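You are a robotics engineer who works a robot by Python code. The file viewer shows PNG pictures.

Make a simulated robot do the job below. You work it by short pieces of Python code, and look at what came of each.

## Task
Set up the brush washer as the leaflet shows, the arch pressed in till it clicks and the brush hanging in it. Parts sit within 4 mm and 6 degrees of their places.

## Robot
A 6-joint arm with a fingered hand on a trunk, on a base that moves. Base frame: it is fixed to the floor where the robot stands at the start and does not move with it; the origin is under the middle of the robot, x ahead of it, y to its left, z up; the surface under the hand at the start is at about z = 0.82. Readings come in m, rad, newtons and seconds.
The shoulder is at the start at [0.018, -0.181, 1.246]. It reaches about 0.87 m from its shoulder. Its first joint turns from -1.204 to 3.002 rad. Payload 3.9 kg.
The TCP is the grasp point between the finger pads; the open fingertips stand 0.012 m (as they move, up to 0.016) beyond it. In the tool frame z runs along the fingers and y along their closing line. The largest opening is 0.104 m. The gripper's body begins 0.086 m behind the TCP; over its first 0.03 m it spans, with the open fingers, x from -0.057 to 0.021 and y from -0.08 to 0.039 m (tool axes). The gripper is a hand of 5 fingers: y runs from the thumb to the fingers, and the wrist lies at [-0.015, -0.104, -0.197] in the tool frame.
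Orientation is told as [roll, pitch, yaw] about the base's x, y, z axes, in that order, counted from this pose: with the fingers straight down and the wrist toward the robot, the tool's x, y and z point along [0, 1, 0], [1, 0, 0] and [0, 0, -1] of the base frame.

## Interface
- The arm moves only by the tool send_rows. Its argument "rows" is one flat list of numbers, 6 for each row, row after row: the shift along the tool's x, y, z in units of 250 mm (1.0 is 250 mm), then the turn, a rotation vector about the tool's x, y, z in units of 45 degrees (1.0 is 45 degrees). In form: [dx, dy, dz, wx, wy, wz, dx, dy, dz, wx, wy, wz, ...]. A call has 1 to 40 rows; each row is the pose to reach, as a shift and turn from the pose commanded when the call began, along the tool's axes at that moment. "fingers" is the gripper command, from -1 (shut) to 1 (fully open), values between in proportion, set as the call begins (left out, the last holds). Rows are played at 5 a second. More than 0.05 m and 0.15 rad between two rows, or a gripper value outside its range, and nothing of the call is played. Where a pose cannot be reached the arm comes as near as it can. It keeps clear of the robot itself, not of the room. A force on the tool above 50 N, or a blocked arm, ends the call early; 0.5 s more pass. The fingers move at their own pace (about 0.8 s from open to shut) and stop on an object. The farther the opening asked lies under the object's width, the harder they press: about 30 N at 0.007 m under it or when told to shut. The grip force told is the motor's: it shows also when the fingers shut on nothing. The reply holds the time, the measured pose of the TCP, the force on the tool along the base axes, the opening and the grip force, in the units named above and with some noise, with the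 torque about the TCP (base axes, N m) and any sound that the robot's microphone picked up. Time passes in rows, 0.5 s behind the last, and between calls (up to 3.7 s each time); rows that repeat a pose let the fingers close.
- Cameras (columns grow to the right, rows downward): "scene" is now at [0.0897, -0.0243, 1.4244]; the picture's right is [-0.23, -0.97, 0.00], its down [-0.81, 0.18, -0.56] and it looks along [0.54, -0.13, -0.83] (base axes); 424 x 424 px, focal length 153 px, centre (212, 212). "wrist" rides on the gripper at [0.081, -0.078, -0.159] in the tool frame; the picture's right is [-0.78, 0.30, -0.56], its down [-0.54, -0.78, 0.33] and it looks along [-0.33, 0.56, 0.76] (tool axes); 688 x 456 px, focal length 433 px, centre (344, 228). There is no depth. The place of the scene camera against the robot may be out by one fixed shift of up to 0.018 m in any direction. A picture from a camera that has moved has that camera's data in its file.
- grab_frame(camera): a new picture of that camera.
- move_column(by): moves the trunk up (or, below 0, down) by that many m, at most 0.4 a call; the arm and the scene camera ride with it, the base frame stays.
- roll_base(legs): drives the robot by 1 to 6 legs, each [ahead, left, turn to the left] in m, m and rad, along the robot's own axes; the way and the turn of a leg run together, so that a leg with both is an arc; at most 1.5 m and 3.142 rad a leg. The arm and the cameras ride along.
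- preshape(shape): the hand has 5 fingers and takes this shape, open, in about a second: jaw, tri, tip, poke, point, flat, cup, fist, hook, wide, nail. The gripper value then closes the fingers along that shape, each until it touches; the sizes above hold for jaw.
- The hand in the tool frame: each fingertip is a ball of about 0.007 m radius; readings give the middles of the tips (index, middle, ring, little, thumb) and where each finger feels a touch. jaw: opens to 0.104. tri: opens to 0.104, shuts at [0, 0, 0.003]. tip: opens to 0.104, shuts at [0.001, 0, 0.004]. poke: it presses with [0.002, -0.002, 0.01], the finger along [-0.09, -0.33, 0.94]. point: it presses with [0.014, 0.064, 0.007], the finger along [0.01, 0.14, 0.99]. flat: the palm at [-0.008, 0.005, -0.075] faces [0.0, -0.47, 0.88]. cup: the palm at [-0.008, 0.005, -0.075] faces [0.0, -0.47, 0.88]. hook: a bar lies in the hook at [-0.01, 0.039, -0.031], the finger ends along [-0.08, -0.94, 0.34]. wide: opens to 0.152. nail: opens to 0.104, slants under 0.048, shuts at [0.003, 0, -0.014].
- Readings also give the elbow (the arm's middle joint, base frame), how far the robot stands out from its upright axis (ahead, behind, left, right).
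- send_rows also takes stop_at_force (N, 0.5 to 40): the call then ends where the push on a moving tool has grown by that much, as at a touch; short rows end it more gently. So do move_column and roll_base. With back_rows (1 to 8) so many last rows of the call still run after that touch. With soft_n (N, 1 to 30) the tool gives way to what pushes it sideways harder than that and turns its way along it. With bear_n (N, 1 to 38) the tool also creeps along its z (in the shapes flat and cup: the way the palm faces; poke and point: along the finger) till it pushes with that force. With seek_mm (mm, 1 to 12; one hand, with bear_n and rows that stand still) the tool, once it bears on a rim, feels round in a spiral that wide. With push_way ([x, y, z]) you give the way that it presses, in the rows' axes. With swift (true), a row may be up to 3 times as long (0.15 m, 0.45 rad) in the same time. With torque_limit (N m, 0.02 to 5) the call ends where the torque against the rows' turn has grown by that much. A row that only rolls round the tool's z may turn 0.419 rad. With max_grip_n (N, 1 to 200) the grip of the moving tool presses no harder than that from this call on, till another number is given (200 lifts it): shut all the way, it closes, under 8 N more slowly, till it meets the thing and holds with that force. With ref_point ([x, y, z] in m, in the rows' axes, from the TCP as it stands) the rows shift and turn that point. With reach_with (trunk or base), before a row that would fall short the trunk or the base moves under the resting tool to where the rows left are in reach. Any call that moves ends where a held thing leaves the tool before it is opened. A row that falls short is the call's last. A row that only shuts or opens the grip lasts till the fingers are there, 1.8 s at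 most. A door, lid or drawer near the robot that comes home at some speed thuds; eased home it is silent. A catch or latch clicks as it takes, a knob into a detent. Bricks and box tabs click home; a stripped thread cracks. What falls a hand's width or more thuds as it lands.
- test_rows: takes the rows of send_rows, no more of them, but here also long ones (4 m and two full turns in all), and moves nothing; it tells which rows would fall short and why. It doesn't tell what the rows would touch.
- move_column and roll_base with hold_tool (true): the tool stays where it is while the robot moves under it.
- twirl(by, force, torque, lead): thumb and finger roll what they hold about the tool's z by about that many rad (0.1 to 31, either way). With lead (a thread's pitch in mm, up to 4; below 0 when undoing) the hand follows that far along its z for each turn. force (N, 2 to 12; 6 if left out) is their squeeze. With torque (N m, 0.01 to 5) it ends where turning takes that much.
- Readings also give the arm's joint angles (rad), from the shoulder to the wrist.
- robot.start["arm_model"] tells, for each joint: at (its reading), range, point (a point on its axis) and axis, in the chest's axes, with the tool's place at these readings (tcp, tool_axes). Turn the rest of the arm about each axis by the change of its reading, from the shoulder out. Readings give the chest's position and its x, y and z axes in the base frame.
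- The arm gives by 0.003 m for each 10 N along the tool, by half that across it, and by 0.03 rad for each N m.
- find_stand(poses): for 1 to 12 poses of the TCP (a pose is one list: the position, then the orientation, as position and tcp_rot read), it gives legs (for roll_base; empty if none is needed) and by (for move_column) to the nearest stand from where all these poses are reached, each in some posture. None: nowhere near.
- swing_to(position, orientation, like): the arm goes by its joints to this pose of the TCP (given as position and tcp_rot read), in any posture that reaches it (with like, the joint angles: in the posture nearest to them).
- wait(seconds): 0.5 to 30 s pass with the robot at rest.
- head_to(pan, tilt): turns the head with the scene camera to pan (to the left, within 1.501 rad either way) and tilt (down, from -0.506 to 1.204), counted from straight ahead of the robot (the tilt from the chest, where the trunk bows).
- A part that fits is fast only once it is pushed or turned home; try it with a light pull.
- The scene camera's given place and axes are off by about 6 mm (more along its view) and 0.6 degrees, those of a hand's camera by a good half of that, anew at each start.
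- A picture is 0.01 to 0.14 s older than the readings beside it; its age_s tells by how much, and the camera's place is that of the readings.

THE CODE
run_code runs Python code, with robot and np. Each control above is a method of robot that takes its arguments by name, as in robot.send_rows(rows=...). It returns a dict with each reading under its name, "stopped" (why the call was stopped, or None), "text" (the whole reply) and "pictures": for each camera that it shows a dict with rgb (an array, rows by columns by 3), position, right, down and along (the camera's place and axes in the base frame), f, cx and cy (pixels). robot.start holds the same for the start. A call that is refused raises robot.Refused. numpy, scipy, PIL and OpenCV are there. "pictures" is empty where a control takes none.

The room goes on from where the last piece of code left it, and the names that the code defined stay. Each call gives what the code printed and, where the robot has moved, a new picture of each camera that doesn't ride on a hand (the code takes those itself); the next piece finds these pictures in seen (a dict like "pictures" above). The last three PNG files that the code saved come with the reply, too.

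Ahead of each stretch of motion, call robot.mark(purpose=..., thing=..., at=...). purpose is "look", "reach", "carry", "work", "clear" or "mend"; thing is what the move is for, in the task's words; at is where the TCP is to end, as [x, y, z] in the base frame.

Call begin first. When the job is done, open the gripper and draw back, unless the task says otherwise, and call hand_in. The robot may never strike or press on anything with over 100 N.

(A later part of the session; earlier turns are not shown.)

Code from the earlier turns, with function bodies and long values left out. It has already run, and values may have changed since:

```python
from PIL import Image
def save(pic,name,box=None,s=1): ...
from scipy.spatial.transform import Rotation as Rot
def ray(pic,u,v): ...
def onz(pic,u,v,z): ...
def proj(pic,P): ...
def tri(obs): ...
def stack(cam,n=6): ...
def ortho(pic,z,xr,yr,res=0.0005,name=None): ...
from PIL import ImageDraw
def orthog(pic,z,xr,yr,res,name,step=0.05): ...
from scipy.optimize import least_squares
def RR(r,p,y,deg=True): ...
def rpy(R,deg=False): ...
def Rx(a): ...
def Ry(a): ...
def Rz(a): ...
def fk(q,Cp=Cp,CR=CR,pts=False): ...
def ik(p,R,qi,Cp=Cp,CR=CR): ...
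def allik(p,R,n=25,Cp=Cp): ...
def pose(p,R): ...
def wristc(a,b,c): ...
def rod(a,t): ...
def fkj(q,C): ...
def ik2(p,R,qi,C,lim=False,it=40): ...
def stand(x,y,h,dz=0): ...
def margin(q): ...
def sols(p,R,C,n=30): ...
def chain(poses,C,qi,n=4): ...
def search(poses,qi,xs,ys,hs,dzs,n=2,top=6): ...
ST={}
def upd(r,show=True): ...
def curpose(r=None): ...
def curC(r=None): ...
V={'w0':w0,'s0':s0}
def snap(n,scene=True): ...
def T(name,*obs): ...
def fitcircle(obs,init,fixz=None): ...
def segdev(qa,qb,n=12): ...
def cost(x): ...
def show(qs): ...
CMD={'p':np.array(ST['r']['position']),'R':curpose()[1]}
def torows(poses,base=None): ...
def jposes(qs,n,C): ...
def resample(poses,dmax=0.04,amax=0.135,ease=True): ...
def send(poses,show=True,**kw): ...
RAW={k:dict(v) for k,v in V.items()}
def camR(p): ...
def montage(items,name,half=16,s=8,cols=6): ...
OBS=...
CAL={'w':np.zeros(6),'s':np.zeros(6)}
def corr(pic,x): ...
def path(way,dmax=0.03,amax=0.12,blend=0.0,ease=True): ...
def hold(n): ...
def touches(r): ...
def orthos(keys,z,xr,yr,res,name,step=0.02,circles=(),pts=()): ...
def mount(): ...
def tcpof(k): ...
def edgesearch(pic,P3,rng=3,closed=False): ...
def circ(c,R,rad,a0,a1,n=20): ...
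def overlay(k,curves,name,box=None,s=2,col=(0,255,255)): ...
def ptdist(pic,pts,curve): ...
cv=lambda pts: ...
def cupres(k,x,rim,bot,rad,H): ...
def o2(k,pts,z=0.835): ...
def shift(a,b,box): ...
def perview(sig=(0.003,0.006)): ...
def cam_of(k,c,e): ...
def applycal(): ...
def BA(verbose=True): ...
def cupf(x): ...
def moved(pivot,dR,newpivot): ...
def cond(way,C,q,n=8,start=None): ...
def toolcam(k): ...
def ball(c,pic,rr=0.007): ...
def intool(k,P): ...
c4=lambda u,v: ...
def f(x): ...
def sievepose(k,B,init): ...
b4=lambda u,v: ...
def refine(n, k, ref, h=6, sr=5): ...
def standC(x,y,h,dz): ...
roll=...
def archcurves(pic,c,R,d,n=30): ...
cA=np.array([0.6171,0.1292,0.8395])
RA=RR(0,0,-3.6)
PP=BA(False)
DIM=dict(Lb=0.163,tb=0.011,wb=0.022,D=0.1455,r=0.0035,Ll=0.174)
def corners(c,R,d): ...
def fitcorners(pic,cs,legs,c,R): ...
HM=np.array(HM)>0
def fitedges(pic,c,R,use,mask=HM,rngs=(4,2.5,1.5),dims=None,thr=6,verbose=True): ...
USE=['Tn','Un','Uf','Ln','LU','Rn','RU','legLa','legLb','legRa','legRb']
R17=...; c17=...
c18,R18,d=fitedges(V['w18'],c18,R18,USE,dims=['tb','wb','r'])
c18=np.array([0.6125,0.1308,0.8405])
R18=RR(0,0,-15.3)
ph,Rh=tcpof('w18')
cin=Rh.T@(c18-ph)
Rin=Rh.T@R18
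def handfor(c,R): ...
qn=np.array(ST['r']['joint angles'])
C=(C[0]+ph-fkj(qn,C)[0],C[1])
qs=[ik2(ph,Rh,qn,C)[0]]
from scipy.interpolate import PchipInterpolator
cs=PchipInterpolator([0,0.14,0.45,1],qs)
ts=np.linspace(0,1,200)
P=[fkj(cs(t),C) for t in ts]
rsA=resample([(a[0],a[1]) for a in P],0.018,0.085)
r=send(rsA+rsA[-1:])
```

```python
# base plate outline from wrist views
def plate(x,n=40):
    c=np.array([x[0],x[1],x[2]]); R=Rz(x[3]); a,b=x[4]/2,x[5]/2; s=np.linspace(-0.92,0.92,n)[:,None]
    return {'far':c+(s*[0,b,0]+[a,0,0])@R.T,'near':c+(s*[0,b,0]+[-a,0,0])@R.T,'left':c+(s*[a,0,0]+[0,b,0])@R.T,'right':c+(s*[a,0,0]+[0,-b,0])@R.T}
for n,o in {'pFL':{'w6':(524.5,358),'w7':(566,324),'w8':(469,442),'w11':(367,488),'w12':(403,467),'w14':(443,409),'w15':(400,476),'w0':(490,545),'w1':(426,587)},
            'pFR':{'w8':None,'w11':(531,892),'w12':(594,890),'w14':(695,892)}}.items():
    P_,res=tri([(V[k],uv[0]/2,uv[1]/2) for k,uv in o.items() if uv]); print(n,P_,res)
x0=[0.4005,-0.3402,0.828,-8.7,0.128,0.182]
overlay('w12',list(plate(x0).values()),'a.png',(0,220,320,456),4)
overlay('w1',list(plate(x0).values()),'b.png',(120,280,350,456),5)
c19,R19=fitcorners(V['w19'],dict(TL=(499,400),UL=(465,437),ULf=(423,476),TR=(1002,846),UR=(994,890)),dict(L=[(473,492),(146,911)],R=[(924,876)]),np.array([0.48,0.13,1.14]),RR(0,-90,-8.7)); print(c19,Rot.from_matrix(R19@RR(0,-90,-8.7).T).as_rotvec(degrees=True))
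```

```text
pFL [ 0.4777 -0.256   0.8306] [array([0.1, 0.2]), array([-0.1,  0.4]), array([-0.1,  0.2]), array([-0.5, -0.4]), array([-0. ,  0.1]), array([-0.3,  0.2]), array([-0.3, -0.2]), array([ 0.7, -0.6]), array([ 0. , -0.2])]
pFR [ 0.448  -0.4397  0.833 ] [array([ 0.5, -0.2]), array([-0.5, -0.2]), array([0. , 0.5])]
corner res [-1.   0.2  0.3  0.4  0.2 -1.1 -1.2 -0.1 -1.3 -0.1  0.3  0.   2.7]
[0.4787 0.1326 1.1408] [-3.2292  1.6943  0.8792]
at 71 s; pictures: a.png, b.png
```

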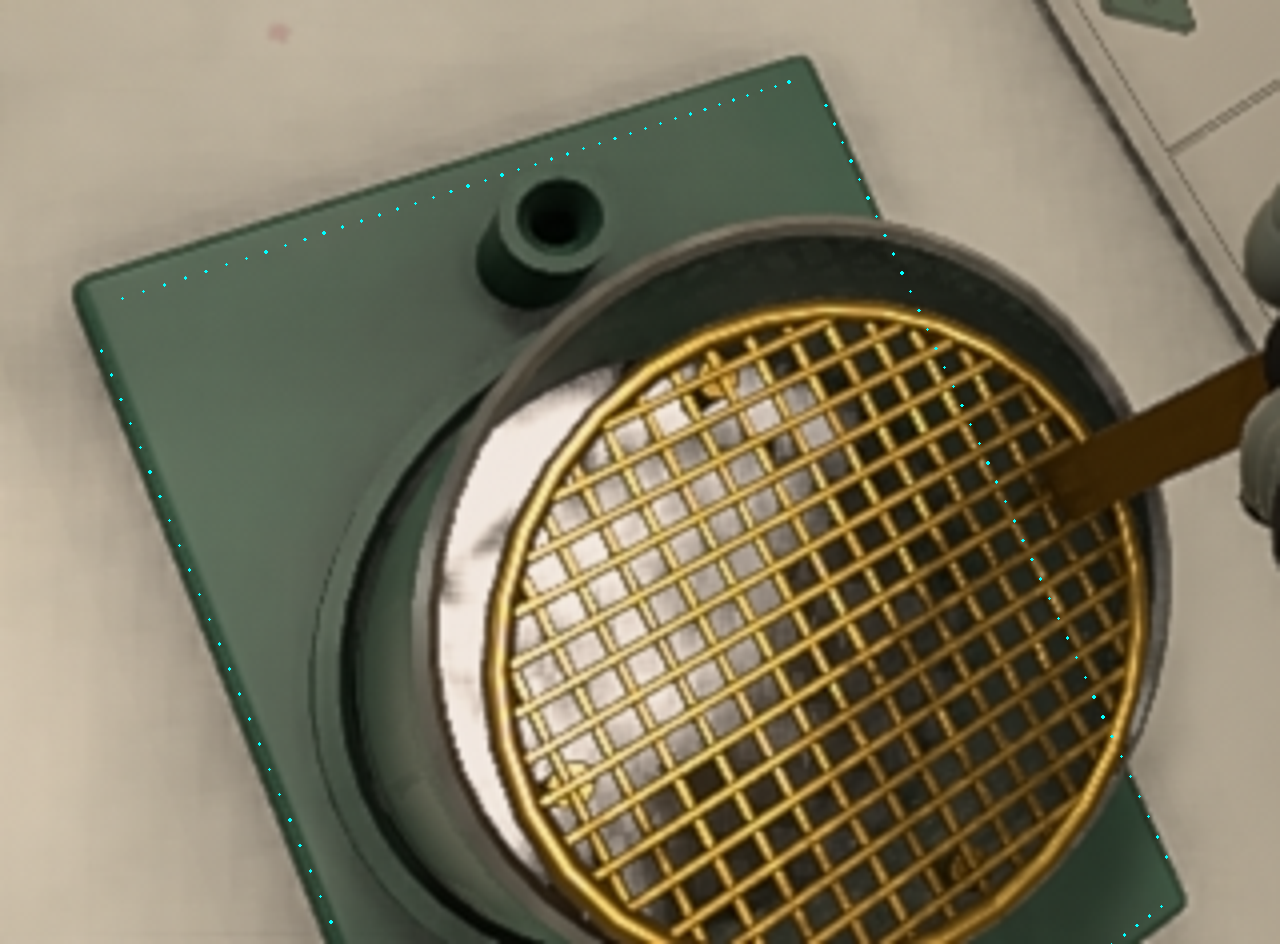

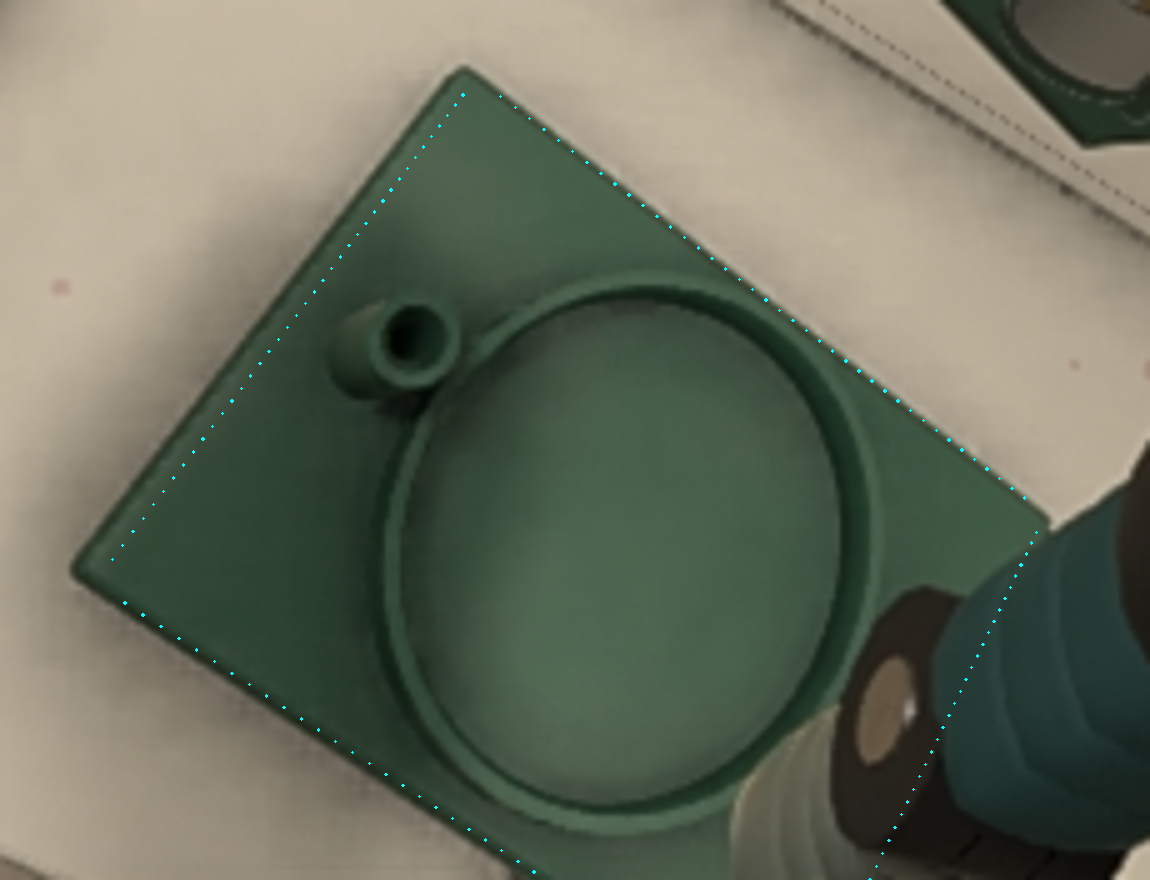

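```python
def platefit():
    x=np.array([0.4005,-0.3402,0.829,-8.8,0.130,0.188,0.820])
    views={'w0':dict(left=(0,40),far=(14,40)),'w1':dict(left=(0,40),far=(2,40),near=(22,40)),'w6':dict(left=(0,40),near=(20,40)),'w7':dict(left=(0,40),near=(20,40)),'w8':dict(left=(0,40),near=(20,40)),
           'w11':dict(left=(0,40),near=(22,40),far=(0,3)),'w12':dict(left=(0,40),near=(22,40),far=(0,6)),'w14':dict(left=(0,40),near=(24,40)),'w15':dict(left=(0,40),near=(26,40))}
    def cur(x,k,n):
        y=x.copy()
        if n=='near' or (n=='left' and k in('w0','w1')): y[2]=x[6]
        return plate(y)[n][slice(*views[k][n])]
    for rg in (4,2):
        D={(k,n):edgesearch(V[k],cur(x,k,n),rg) for k in views for n in views[k]}
        f=lambda x:np.concatenate([((proj(V[k],cur(x,k,n))-e)*nn).sum(1)[g>8] for (k,n),(e,nn,g) in D.items()]+[[(x[5]-0.188)/0.0002,(x[2]-0.829)/0.0002,(x[6]-0.820)/0.0002]])
        s=least_squares(f,x,x_scale=[.01,.01,.01,1,.01,.01,.01],loss='soft_l1',f_scale=0.5); x=s.x
    print(x,np.sqrt(np.mean(s.fun**2)),{kn:round(float(np.median(((proj(V[kn[0]],cur(x,*kn))-e)*nn).sum(1))),1) for kn,(e,nn,g) in D.items()}); return x
XP=platefit()
def jointarch(items,dims,rngs=(3,2,1.2)):
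    d=dict(DIM); poses={k:(c.copy(),R.copy()) for k,(c,R,use,mask,flat) in items.items()}
    for rg in rngs:
        data={}
        for k,(_,_,use,mask,flat) in items.items():
            cu=archcurves(V[k],*poses[k],d,60)
            for n in use:
                uv0=proj(V[k],cu[n]); e,nn,g=edgesearch(V[k],cu[n],rg)
                ok=(uv0[:,0]>4)&(uv0[:,0]<684)&(uv0[:,1]>3)&(uv0[:,1]<453)&(g>4)
                if mask is not None: ok&=~mask[np.clip(uv0[:,1].astype(int),0,455),np.clip(uv0[:,0].astype(int),0,687)]
                data[k,n]=(e,nn,ok)
        ks=list(items)
        def unpack(x):
            dd=dict(d); dd.update(zip(dims,x[6*len(ks):]))
            return {k:(poses[k][0]+x[6*i:6*i+3],poses[k][1]@Rot.from_rotvec(x[6*i+3:6*i+6]).as_matrix()) for i,k in enumerate(ks)},dd
        def f(x):
            ps,dd=unpack(x); out=[]
            for k in ks:
                cu=archcurves(V[k],*ps[k],dd,60)
                for n in items[k][2]:
                    e,nn,ok=data[k,n]; out.append((((proj(V[k],cu[n])-e)*nn).sum(1)*(2 if len(e)<10 else 1))[ok])
                if items[k][4]: out+= [np.repeat(ps[k][1][2,:2]/0.003*0.3,8),np.repeat((ps[k][0][2]-0.8395)/0.001*0.3,8)]
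            return np.concatenate(out)
        s=least_squares(f,np.r_[np.zeros(6*len(ks)),[d[k] for k in dims]],x_scale=0.005,loss='soft_l1',f_scale=0.3); poses,d=unpack(s.x)
    print({k:round(float(v),5) for k,v in d.items()})
    for k in ks:
        cu=archcurves(V[k],*poses[k],d,60)
        print(k,poses[k][0],{n:(int(data[k,n][2].sum()),round(float(np.median(((proj(V[k],cu[n])-data[k,n][0])*data[k,n][1]).sum(1)[data[k,n][2]])),2)) for n in items[k][2] if data[k,n][2].any()})
    return poses,d
HM17=Image.new('L',(688,456),0); ImageDraw.Draw(HM17).polygon([(285,345),(360,345),(380,305),(320,265),(365,195),(440,150),(500,140),(688,270),(688,456),(510,456),(498,395),(460,408),(390,440),(300,405)],fill=255); HM17=np.array(HM17)>0
B_=['Tn','Un','Uf','Ln','LU','Rn','RU']; L_=['legLa','legLb','legRa','legRb']
fl=RR(0,0,-3.5)
items={'w3':(np.array([0.6169,0.1297,0.8405]),fl,B_,None,True),'w10':(np.array([0.6169,0.1297,0.8405]),fl,['Tn','Un','Uf','Rn','RU'],None,True),'w16':(np.array([0.6169,0.1297,0.8405]),fl,['Tn','Un','Uf','Ln','LU'],HM17,True),
 'w17':(c17,R17,B_,HM17,True),'w18':(np.array([0.6119,0.1307,0.8431]),RR(1.7,0.78,-14.9),B_,HM,True),'w19':(c19,R19,B_+L_,HM,False)}
poses,d=jointarch(items,['Lb','tb','wb','D','r'])
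for k in poses: print(k,Rot.from_matrix(poses[k][1]@(RR(0,-90,-8.7) if k=='w19' else fl).T).as_rotvec(degrees=True))
overlay('w19',list(archcurves(V['w19'],*poses['w19'],d).values()),'a.png',(20,180,520,456),3)
overlay('w17',list(archcurves(V['w17'],*poses['w17'],d).values()),'b.png',(20,180,520,456),3)
```

```text
[ 0.4002 -0.338   0.829  -8.9673  0.1296  0.188   0.8218] 0.40365601144312174 {('w0', 'left'): 0.0, ('w0', 'far'): -0.1, ('w1', 'left'): 0.1, ('w1', 'far'): 0.0, ('w1', 'near'): 0.2, ('w6', 'left'): -0.2, ('w6', 'near'): 0.2, ('w7', 'left'): -0.1, ('w7', 'near'): -0.1, ('w8', 'left'): -0.1, ('w8', 'near'): 0.1, ('w11', 'left'): -0.1, ('w11', 'near'): -0.4, ('w11', 'far'): 0.1, ('w12', 'left'): 0.1, ('w12', 'near'): -0.0, ('w12', 'far'): 0.2, ('w14', 'left'): 0.0, ('w14', 'near'): -0.3, ('w15', 'left'): 0.2, ('w15', 'near'): 0.2}
{'Lb': 0.16363, 'tb': 0.01193, 'wb': 0.02346, 'D': 0.14376, 'r': 0.00391, 'Ll': 0.174}
w3 [0.6173 0.1294 0.8397] {'Tn': (60, 0.05), 'Un': (60, -0.12), 'Uf': (57, 0.1), 'Ln': (5, -0.23), 'LU': (5, -0.35), 'Rn': (4, 0.11), 'RU': (5, -0.06)}
w10 [0.618  0.1298 0.839 ] {'Tn': (36, -0.02), 'Un': (36, -0.03), 'Uf': (41, 0.11), 'Rn': (4, -0.37), 'RU': (4, -0.06)}
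w16 [0.6172 0.1296 0.8393] {'Tn': (39, 0.01), 'Un': (29, -0.01), 'Uf': (35, 0.01), 'Ln': (4, -0.11), 'LU': (5, -0.16)}
w17 [0.6174 0.1295 0.8394] {'Tn': (26, 0.11), 'Un': (31, -0.03), 'Uf': (29, -0.07), 'Ln': (4, -0.11), 'LU': (5, -0.16), 'RU': (5, 0.07)}
w18 [0.6132 0.1301 0.8404] {'Tn': (25, -0.01), 'Un': (33, 0.18), 'Uf': (31, -0.25), 'Ln': (5, -0.01), 'LU': (5, -0.09), 'Rn': (5, -0.03)}
w19 [0.4808 0.1317 1.142 ] {'Tn': (25, -0.17), 'Un': (27, 0.04), 'Uf': (30, 0.02), 'Ln': (5, -0.0), 'LU': (5, -0.0), 'Rn': (5, 0.17), 'RU': (4, 0.15), 'legLa': (29, -0.0), 'legLb': (28, -0.0)}
w3 [ 0.0016 -0.1198 -0.1409]
w10 [-0.0062 -0.0436 -0.0553]
w16 [-0.0007 -0.0259 -0.2435]
w17 [ 0.0719  0.0057 -0.1379]
w18 [  0.0772   0.443  -12.3562]
w19 [-2.671   1.8347 -0.0233]
at 71 s; pictures: a.png, b.png
```

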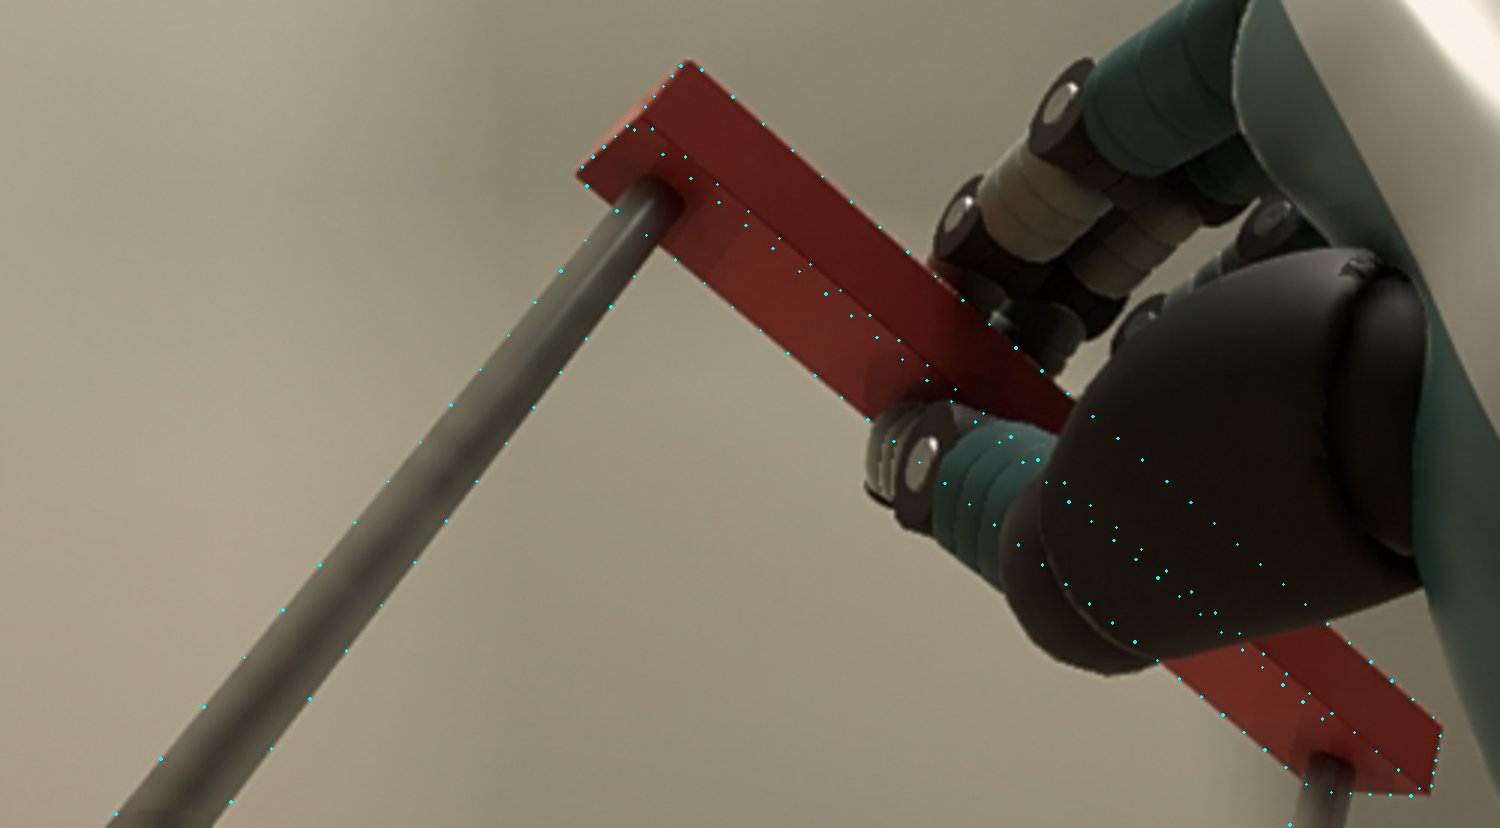

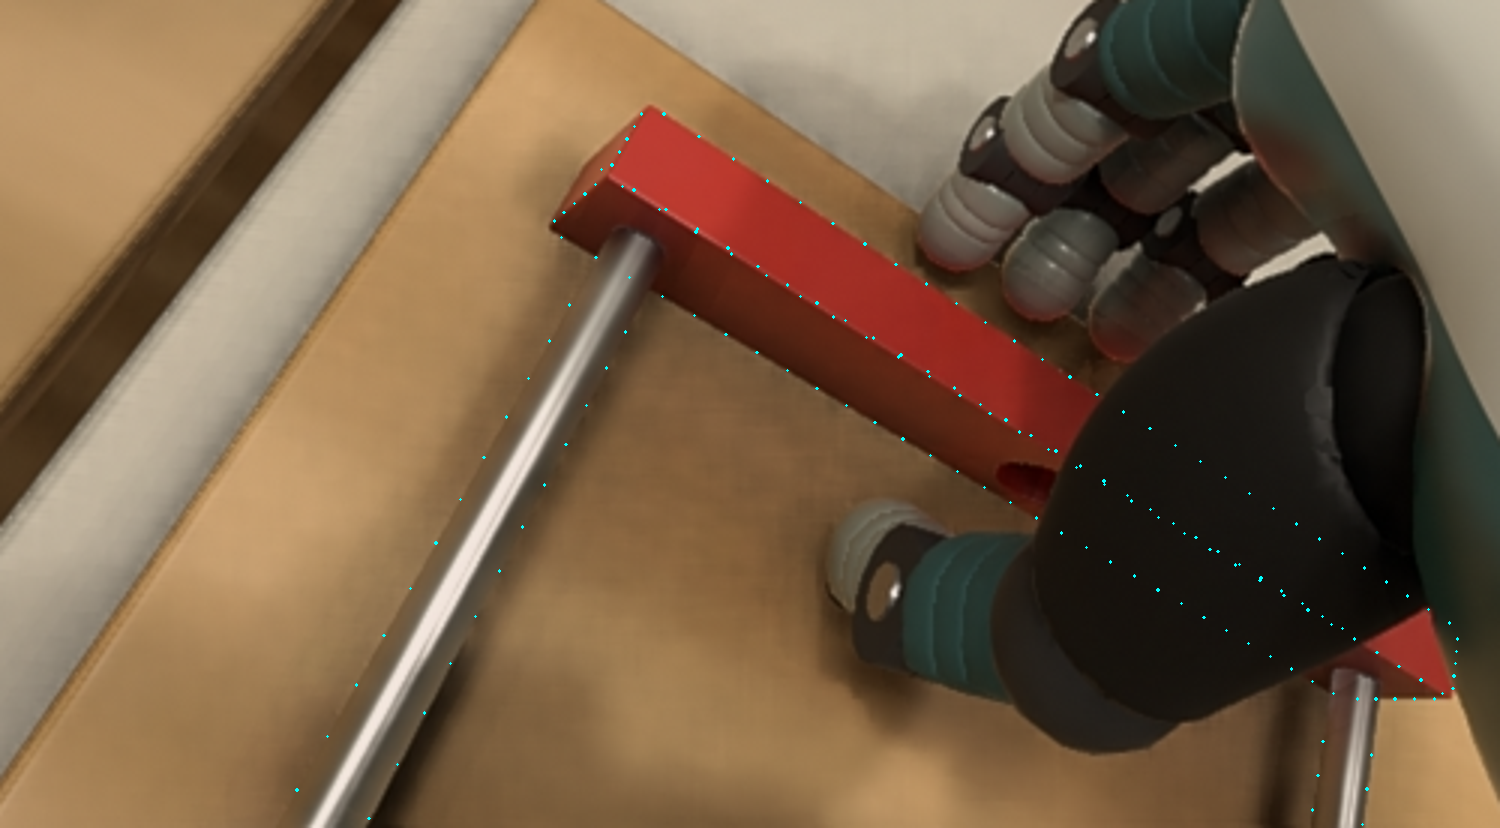

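```python
DIM.update(Lb=0.1637,tb=0.012,wb=0.0236,D=0.144,r=0.00395)
c19,R19=poses['w19']
print('leg length',np.linalg.norm((poses['w17'][0]-PP['legR'])@poses['w17'][1][:,1])-0.006)
XP[:2]=[0.4000,-0.3387];XP[5]=0.187
mFR,mFL,mNR=PP['matFR'],PP['matFL'],PP['matNR']; mNL=mFL+mNR-mFR
def line(a,b,t0=0.05,t1=0.95,n=30): return a+np.outer(np.linspace(t0,t1,n),b-a)
def scenecurves(k):
    y=XP.copy(); top=plate(y,20); y[2]=0.8205; bot=plate(y,20); out={'pl':bot['left'],'pn':bot['near']}
    if k in('s0','s2'): out['pr']=top['right'][:8]
    else: out['pr']=top['right'][:4]
    if k=='s2': out['pf']=np.r_[top['far'][:5],top['far'][-5:]]
    out['mr']=line(mFR,mNR,0.03,0.35 if k not in('s0','s2') else 0.95)
    out['mf']=line(mFR,mFL,0.02,0.16 if k in('s0','s2') else 0.2,8)
    if k in('s15','s12','s14'): out['mf']=line(mFR,mFL,0.02,0.5,20); out['mr']=line(mFR,mNR)
    if k=='s19': out['mf2']=line(mFR,mFL,0.8,0.97,8)
    return out
def scenefit(keys):
    x=np.r_[CAL['s']]
    if not x.any() or np.abs(x).max()<1e-4: x=np.array([0.011,0,0,0,0,0.])*-1
    for rg in (2.0,1.5,1.2):
        D={(k,n):(c,)+edgesearch(corr(RAW[k],x),c,rg) for k in keys for n,c in scenecurves(k).items()}
        f=lambda x:np.concatenate([((proj(corr(RAW[k],x),c)-e)*nn).sum(1)[g>8]/0.5 for (k,n),(c,e,nn,g) in D.items()]+[x[:3]/0.01,x[3:]/0.007])
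        s=least_squares(f,x,x_scale=0.01,loss='soft_l1'); x=s.x
    print(x,np.sqrt(np.mean(s.fun**2)),{kn:round(float(np.median(((proj(corr(RAW[kn[0]],x),c)-e)*nn).sum(1))),1) for kn,(c,e,nn,g) in D.items()}); return x
SC=scenefit(['s0','s2','s15','s14','s19']); CAL['s']=SC; applycal()
K=corners(c19,R19,DIM); cu=archcurves(V['s19'],c19,R19,DIM,12)
print(K['tipL'],proj(V['s19'],K['tipL']))
overlay('s19',[K['tipL'],cu['legLa'],cu['legLb'],cu['Tf'],cu['Un']]+list(scenecurves('s19').values()),'a.png',(215,160,365,240),10)
overlay('s15',list(scenecurves('s15').values())+[PP['sockL']],'b.png',(230,180,340,250),12)
```

```text
leg length 0.17238052786051725
[-0.0076  0.004  -0.0042 -0.0001 -0.0053 -0.0013] 0.4799444968774521 {('s0', 'pl'): -0.4, ('s0', 'pn'): -0.1, ('s0', 'pr'): 0.4, ('s0', 'mr'): -0.3, ('s0', 'mf'): -0.0, ('s2', 'pl'): -0.2, ('s2', 'pn'): -0.0, ('s2', 'pr'): 0.2, ('s2', 'pf'): 0.1, ('s2', 'mr'): -0.1, ('s2', 'mf'): -0.1, ('s15', 'pl'): -0.2, ('s15', 'pn'): -0.0, ('s15', 'pr'): 0.2, ('s15', 'mr'): -0.1, ('s15', 'mf'): 0.0, ('s14', 'pl'): -0.2, ('s14', 'pn'): 0.0, ('s14', 'pr'): 0.2, ('s14', 'mr'): -0.1, ('s14', 'mf'): 0.0, ('s19', 'pl'): -0.1, ('s19', 'pn'): 0.1, ('s19', 'pr'): 0.2, ('s19', 'mr'): -0.0, ('s19', 'mf'): -0.2, ('s19', 'mf2'): 0.1}
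[0.4859 0.1944 0.9586] [235.9866 204.9863]
at 71 s; pictures: a.png, b.png
```

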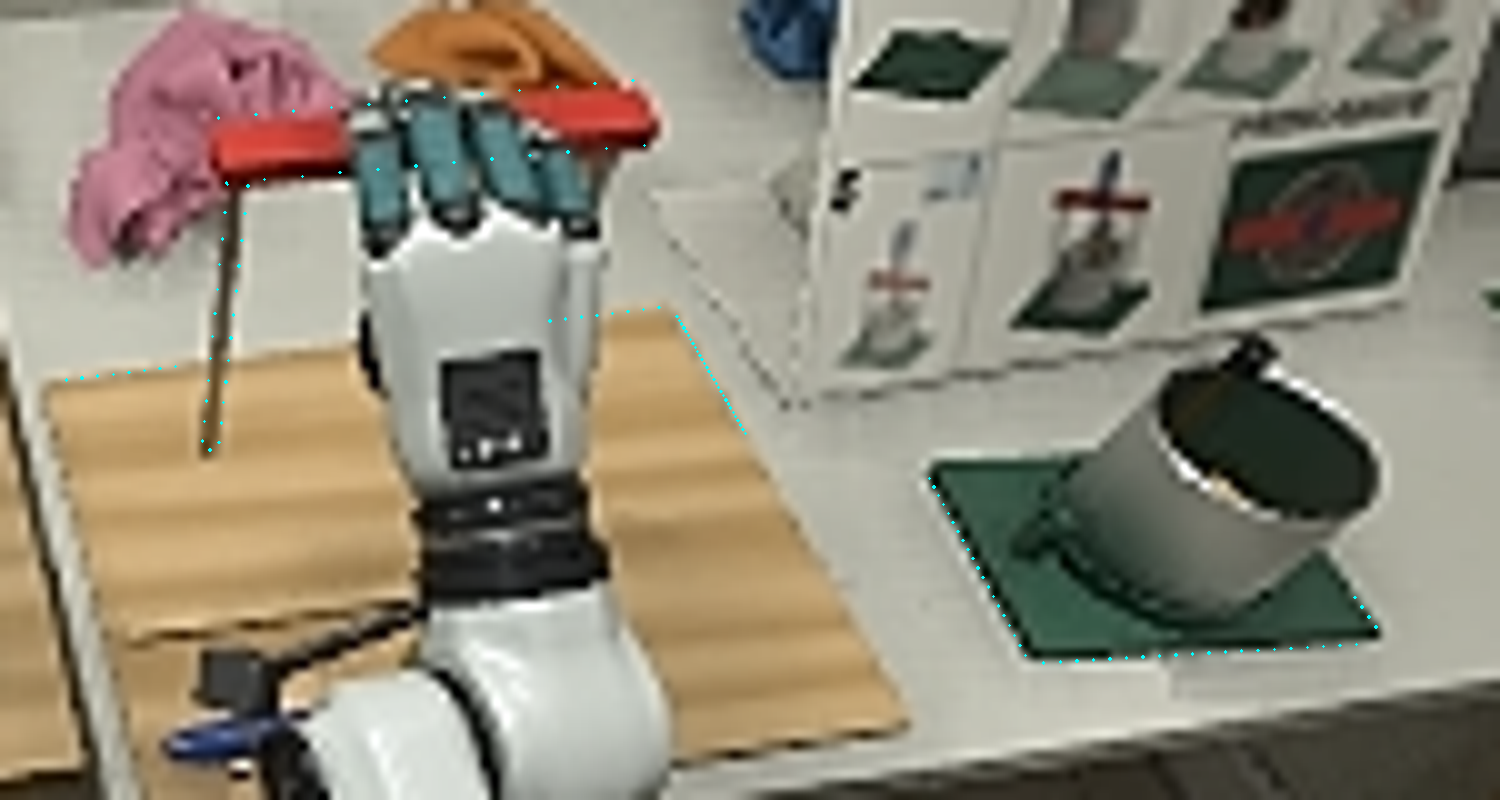

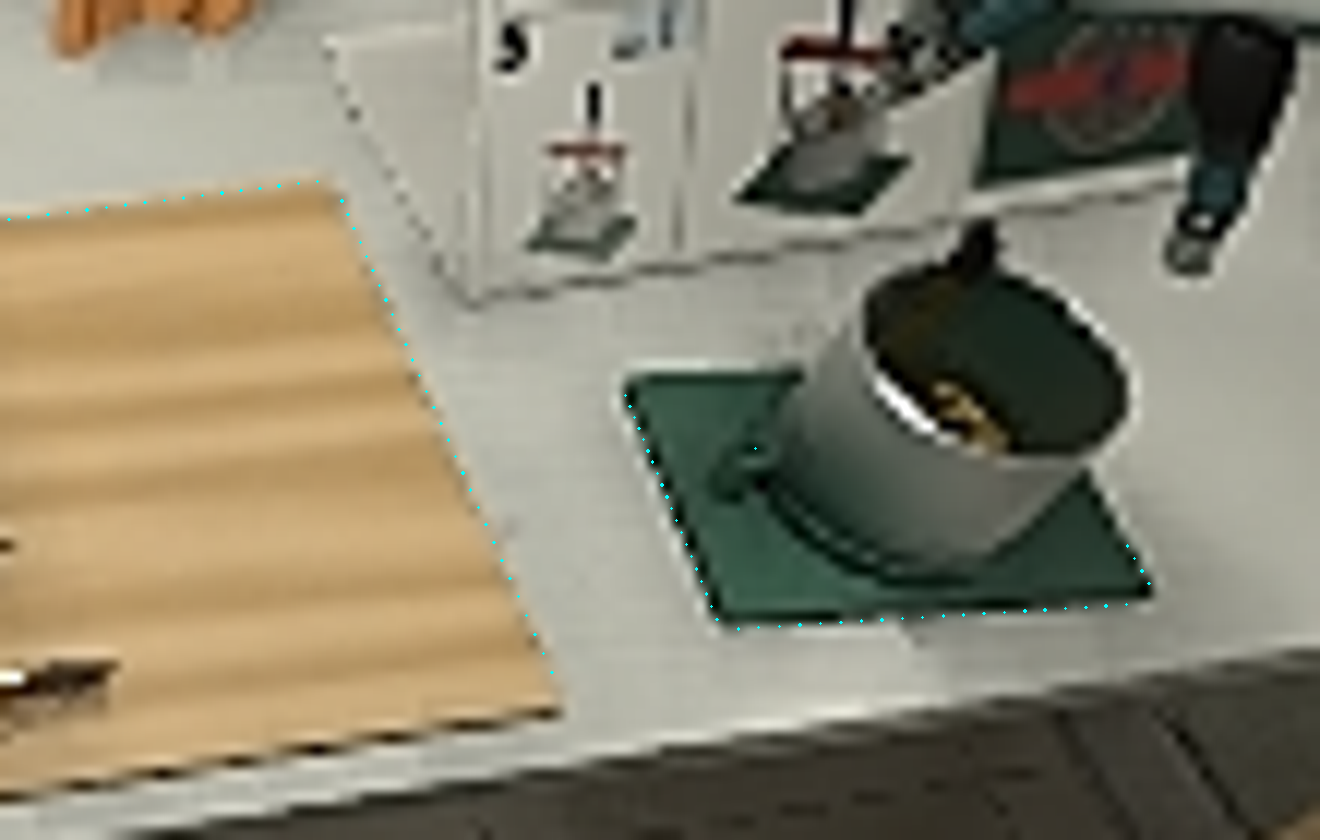

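```python
DIM['Ll']=0.1735
ph,Rh=tcpof('w19'); cin=Rh.T@(c19-ph); Rin=Rh.T@R19; print(cin,Rot.from_matrix(Rin).as_rotvec(degrees=True))
CMD['p'],CMD['R']=ph,Rh
robot.mark(purpose='carry',thing='arch',at=[0.403,-0.321,1.011])
r=roll([[-0.03,-0.335,0]]); print(CMD['p'])
RU=RR(0,-90,-8.95); cT=np.array([0.3998,-0.3390,0])
way=[handfor([0.408,-0.32,1.142],RU),handfor(cT+[0,0,1.11],RU),handfor(cT+[0,0,1.056],RU)]
ps=path(way,0.022,blend=0.025); print(len(ps))
tt=robot.test_rows(rows=torows(ps+[handfor(cT+[0,0,1.0],RU)]))['text']; print(tt)
C=curC(); qn=np.array(ST['r']['joint angles'])
for o in cond(way+[handfor(cT+[0,0,1.0],RU)],C,qn): print(*o)
snap('20'); applycal()
```

```text
[-0.0197 -0.0039  0.004 ] [1.298  0.8347 9.2804]
{'t': 74.1, 'stopped': None, 'position': [0.4499, -0.1764, 1.1433], 'tcp_rot': [-1.576, -1.355, 1.41], 'wrist_force': [0.2, -0.1, -1.3], 'ft_torque': [0.03, 0.03, -0.05], 'grip_width': 0.005, 'grasp_force': 29.4, 'joint angles': [-0.201, 0.094, 0.0, 1.981, 0.182, 0.424, -0.375], 'robot x, y, heading': [-0.0315, 0.0854, 0.003]}
[ 0.4501 -0.1781  1.1417]
11
every row is in reach
fingertips at the last pose, as now bent (base frame): [[0.403, -0.313, 1.009], [0.4, -0.328, 1.011], [0.394, -0.345, 1.012], [0.38, -0.358, 1.014], [0.401, -0.321, 0.989]]
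0.032 0.46 0.0 [-0.43  0.72  0.    2.03  1.03  0.8  -0.69]
0.041 0.5 0.0 [-0.42  0.66  0.    1.89  0.86  0.86 -0.52]
0.048 0.66 0.0 [-0.33  0.5   0.    1.64  0.57  0.93 -0.31]
0.059 0.79 0.0 [-0.22  0.39  0.    1.36  0.38  1.07 -0.16]
at 74 s; pictures: scene
```

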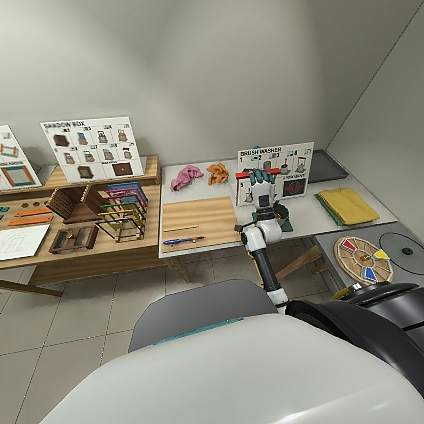

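```python
r=send(ps+ps[-1:]); touches(r)
snap('21'); applycal()
ph,Rh=tcpof('w21'); print(ph,CMD['p'],Rot.from_matrix(Rh@CMD['R'].T).as_rotvec(degrees=True))
c21,R21,_=fitedges(V['w21'],ph+Rh@cin,Rh@Rin,B_+L_,rngs=(4,2.5,1.5),thr=4); print(c21,Rot.from_matrix(R21@RU.T).as_rotvec(degrees=True))
K=corners(c21,R21,DIM); print(K['tipL'],K['tipR']); cu=archcurves(V['s21'],c21,R21,DIM,12)
sL=PP['sockL']; sR=sL-0.144*RU[:,0]; print(sL,sR)
overlay('w21',list(archcurves(V['w21'],c21,R21,DIM).values()),'b.png',(0,150,540,456),2.6)
overlay('s21',[K['tipL'],K['tipR'],cu['legLa'],cu['legLb'],cu['Tf'],circ(sL,np.eye(3),0.009,0,360,10)]+list(scenecurves('s21').values()),'a.png',(235,170,325,250),13)
```

```text
{'t': 76.6, 'stopped': None, 'position': [0.3995, -0.3198, 1.0568], 'tcp_rot': [-1.744, -1.405, 1.569], 'wrist_force': [-0.5, -0.4, -1.4], 'ft_torque': [0.05, -0.02, -0.01], 'grip_width': 0.0042, 'grasp_force': 30.0, 'joint angles': [-0.33, 0.487, 0.0, 1.658, 0.565, 0.92, -0.321], 'robot x, y, heading': [-0.0314, 0.0853, 0.003]}
    fingertips: [[0.0059, 0.0091, 0.0031], [-0.0099, 0.007, 0.0043], [-0.0274, 0.0062, -0.0013], [-0.0427, 0.0063, -0.0123], [0.0001, -0.013, 0.0027]]
    touch: [[0.0065, 0.0054, 0.003], [-0.0098, 0.0026, 0.0039], [-0.0291, 0.0016, -0.0013], -, [0.0008, -0.008, 0.0027]]
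    elbow: [-0.0848, -0.2517, 1.0599]
    joints allow a turn about the tool's z of: [2.443, -1.222]
[ 0.3985 -0.3182  1.0562] [ 0.3992 -0.3186  1.0566] [-0.0236 -0.2548 -0.1385]
{'Tn': (25, -0.03), 'Un': (13, -0.12), 'Uf': (19, 0.02), 'Ln': (5, 0.09), 'LU': (3, 0.13), 'Rn': (3, 0.28), 'RU': (2, 0.34), 'legLa': (5, -0.86), 'legLb': (17, -0.02), 'legRa': (1, -0.21)} {}
[ 0.4038 -0.3408  1.0582] [ 0.1406  1.6584 -3.5925]
[ 0.4143 -0.2699  0.8786] [ 0.383  -0.4105  0.879 ]
[ 0.4109 -0.2676  0.8628] [ 0.3885 -0.4098  0.8628]
at 77 s; pictures: scene, b.png, a.png
```

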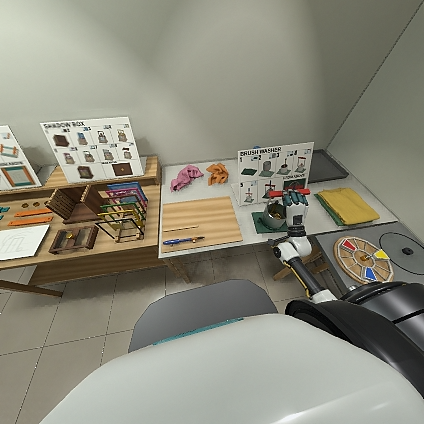

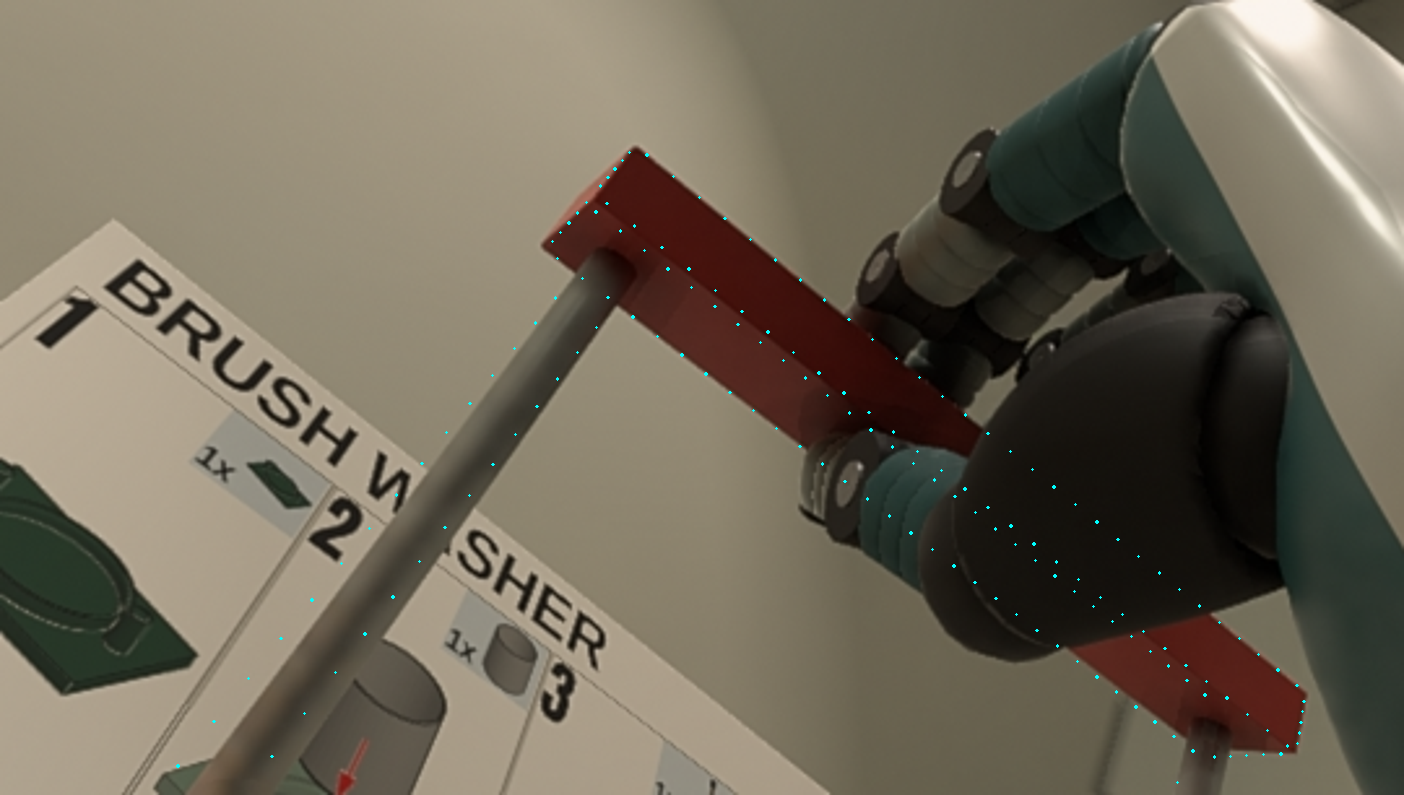

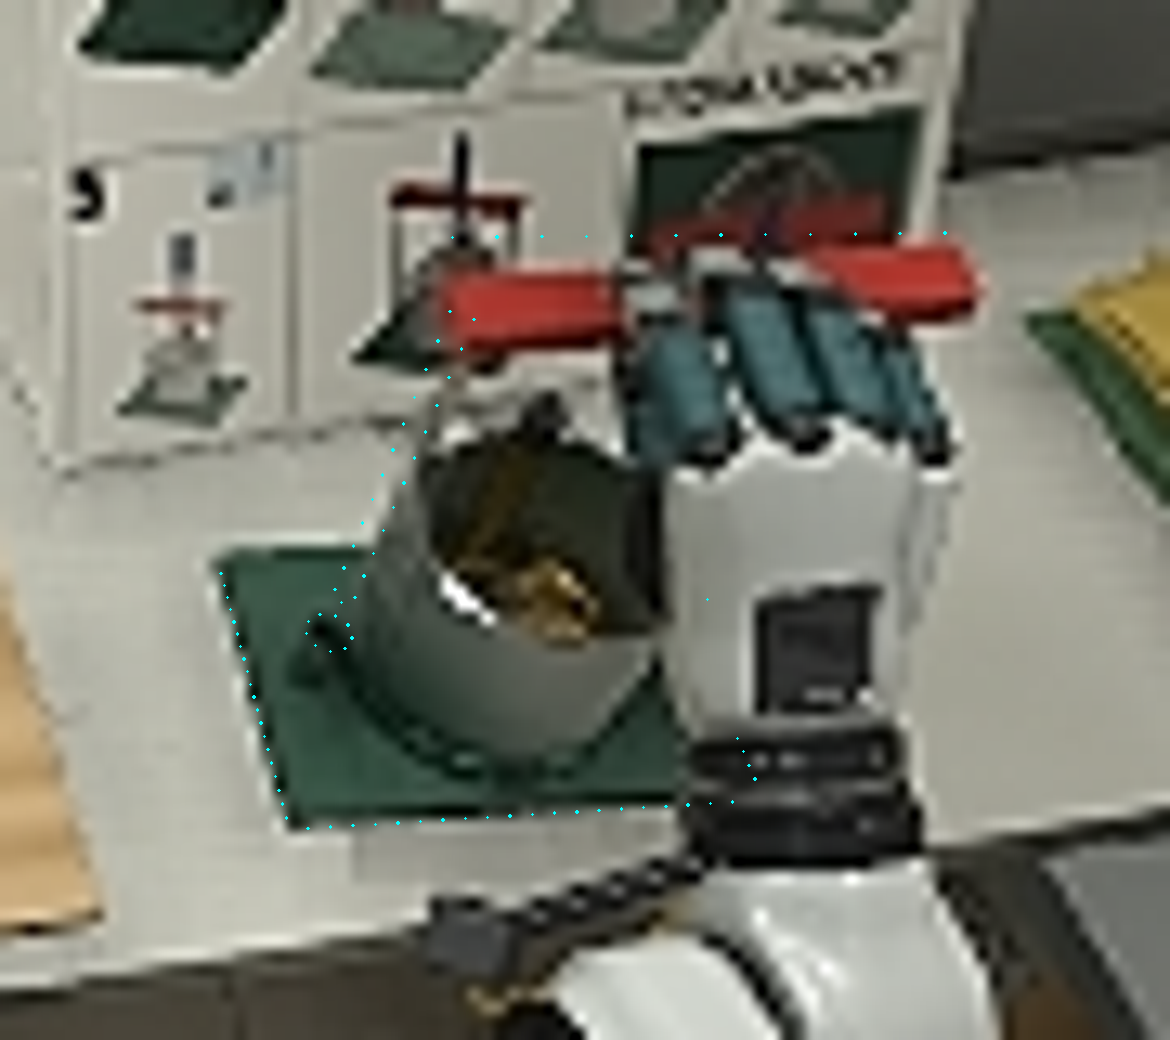

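```python
def archfit(k,cs=None,legs=None,init=None,show=True):
    ph,Rh=tcpof(k); c,R=init or (ph+Rh@cin,Rh@Rin)
    if cs: c,R=fitcorners(V[k],cs,legs,c,R)
    c,R,_=fitedges(V[k],c,R,B_+L_,rngs=(3,2,1.5,1.2),thr=4)
    K=corners(c,R,DIM)
    print(k,'centre',c,'tilt',Rot.from_matrix(R@RU.T).as_rotvec(degrees=True),'tips',K['tipL'],K['tipR'],'in hand',Rh.T@(c-ph),Rot.from_matrix(Rh.T@R).as_rotvec(degrees=True))
    return c,R
c20,R20=archfit('w20')
c21,R21=archfit('w21',dict(TL=(489,412),UL=(459,455),ULf=(417,489),TR=(1005,832),UR=(998,878)),dict(L=[(467,506),(183,911)],R=[(929,865)]))
def both(n,c,R,box=(235,170,325,250)):
    K=corners(c,R,DIM); cu=archcurves(V['s'+n],c,R,DIM,12)
    overlay('w'+n,list(archcurves(V['w'+n],c,R,DIM).values()),'b.png',(0,150,540,456),2.6)
    overlay('s'+n,[K['tipL'],K['tipR'],cu['legLa'],cu['legLb'],cu['Tf'],circ(sL,np.eye(3),0.009,0,360,10)]+list(scenecurves('s21').values()),'a.png',box,13)
both('21',c21,R21)
overlay('w20',list(archcurves(V['w20'],c20,R20,DIM).values()),'c.png',(0,150,540,456),2)
```

```text
{'Tn': (24, 0.15), 'Un': (26, -0.12), 'Uf': (24, -0.53), 'Ln': (5, 0.09), 'LU': (3, 0.37), 'Rn': (5, -0.01), 'RU': (4, 0.96), 'legLa': (2, -0.66), 'legLb': (11, 0.45)} {}
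w20 centre [ 0.4535 -0.1969  1.1454] tilt [-3.1619  1.4213 -1.5029] tips [ 0.4619 -0.1361  0.962 ] [ 0.4359 -0.2775  0.9705] in hand [-0.0206 -0.0017  0.0077] [ 1.1364 -0.9531  8.9505]
corner res [ 0.5 -0.5 -1.1 -0.3 -0.6  0.2  0.1 -0.6 -0.8  0.2  2.2 -0.4  0.6]
{'Tn': (24, -0.41), 'Un': (30, 0.1), 'Uf': (29, 0.09), 'Ln': (5, -0.01), 'LU': (5, 0.1), 'Rn': (3, 0.2), 'RU': (4, 0.02), 'legLa': (27, -0.2), 'legLb': (25, 0.11), 'legRa': (1, -0.8)} {}
w21 centre [ 0.3989 -0.3388  1.0554] tilt [-2.6175 -1.413  -0.2026] tips [ 0.4148 -0.276   0.8732] [ 0.3918 -0.418   0.8791] in hand [-0.0198 -0.0042  0.0039] [-0.2618  0.677   6.9099]
at 77 s; pictures: b.png, a.png, c.png
```

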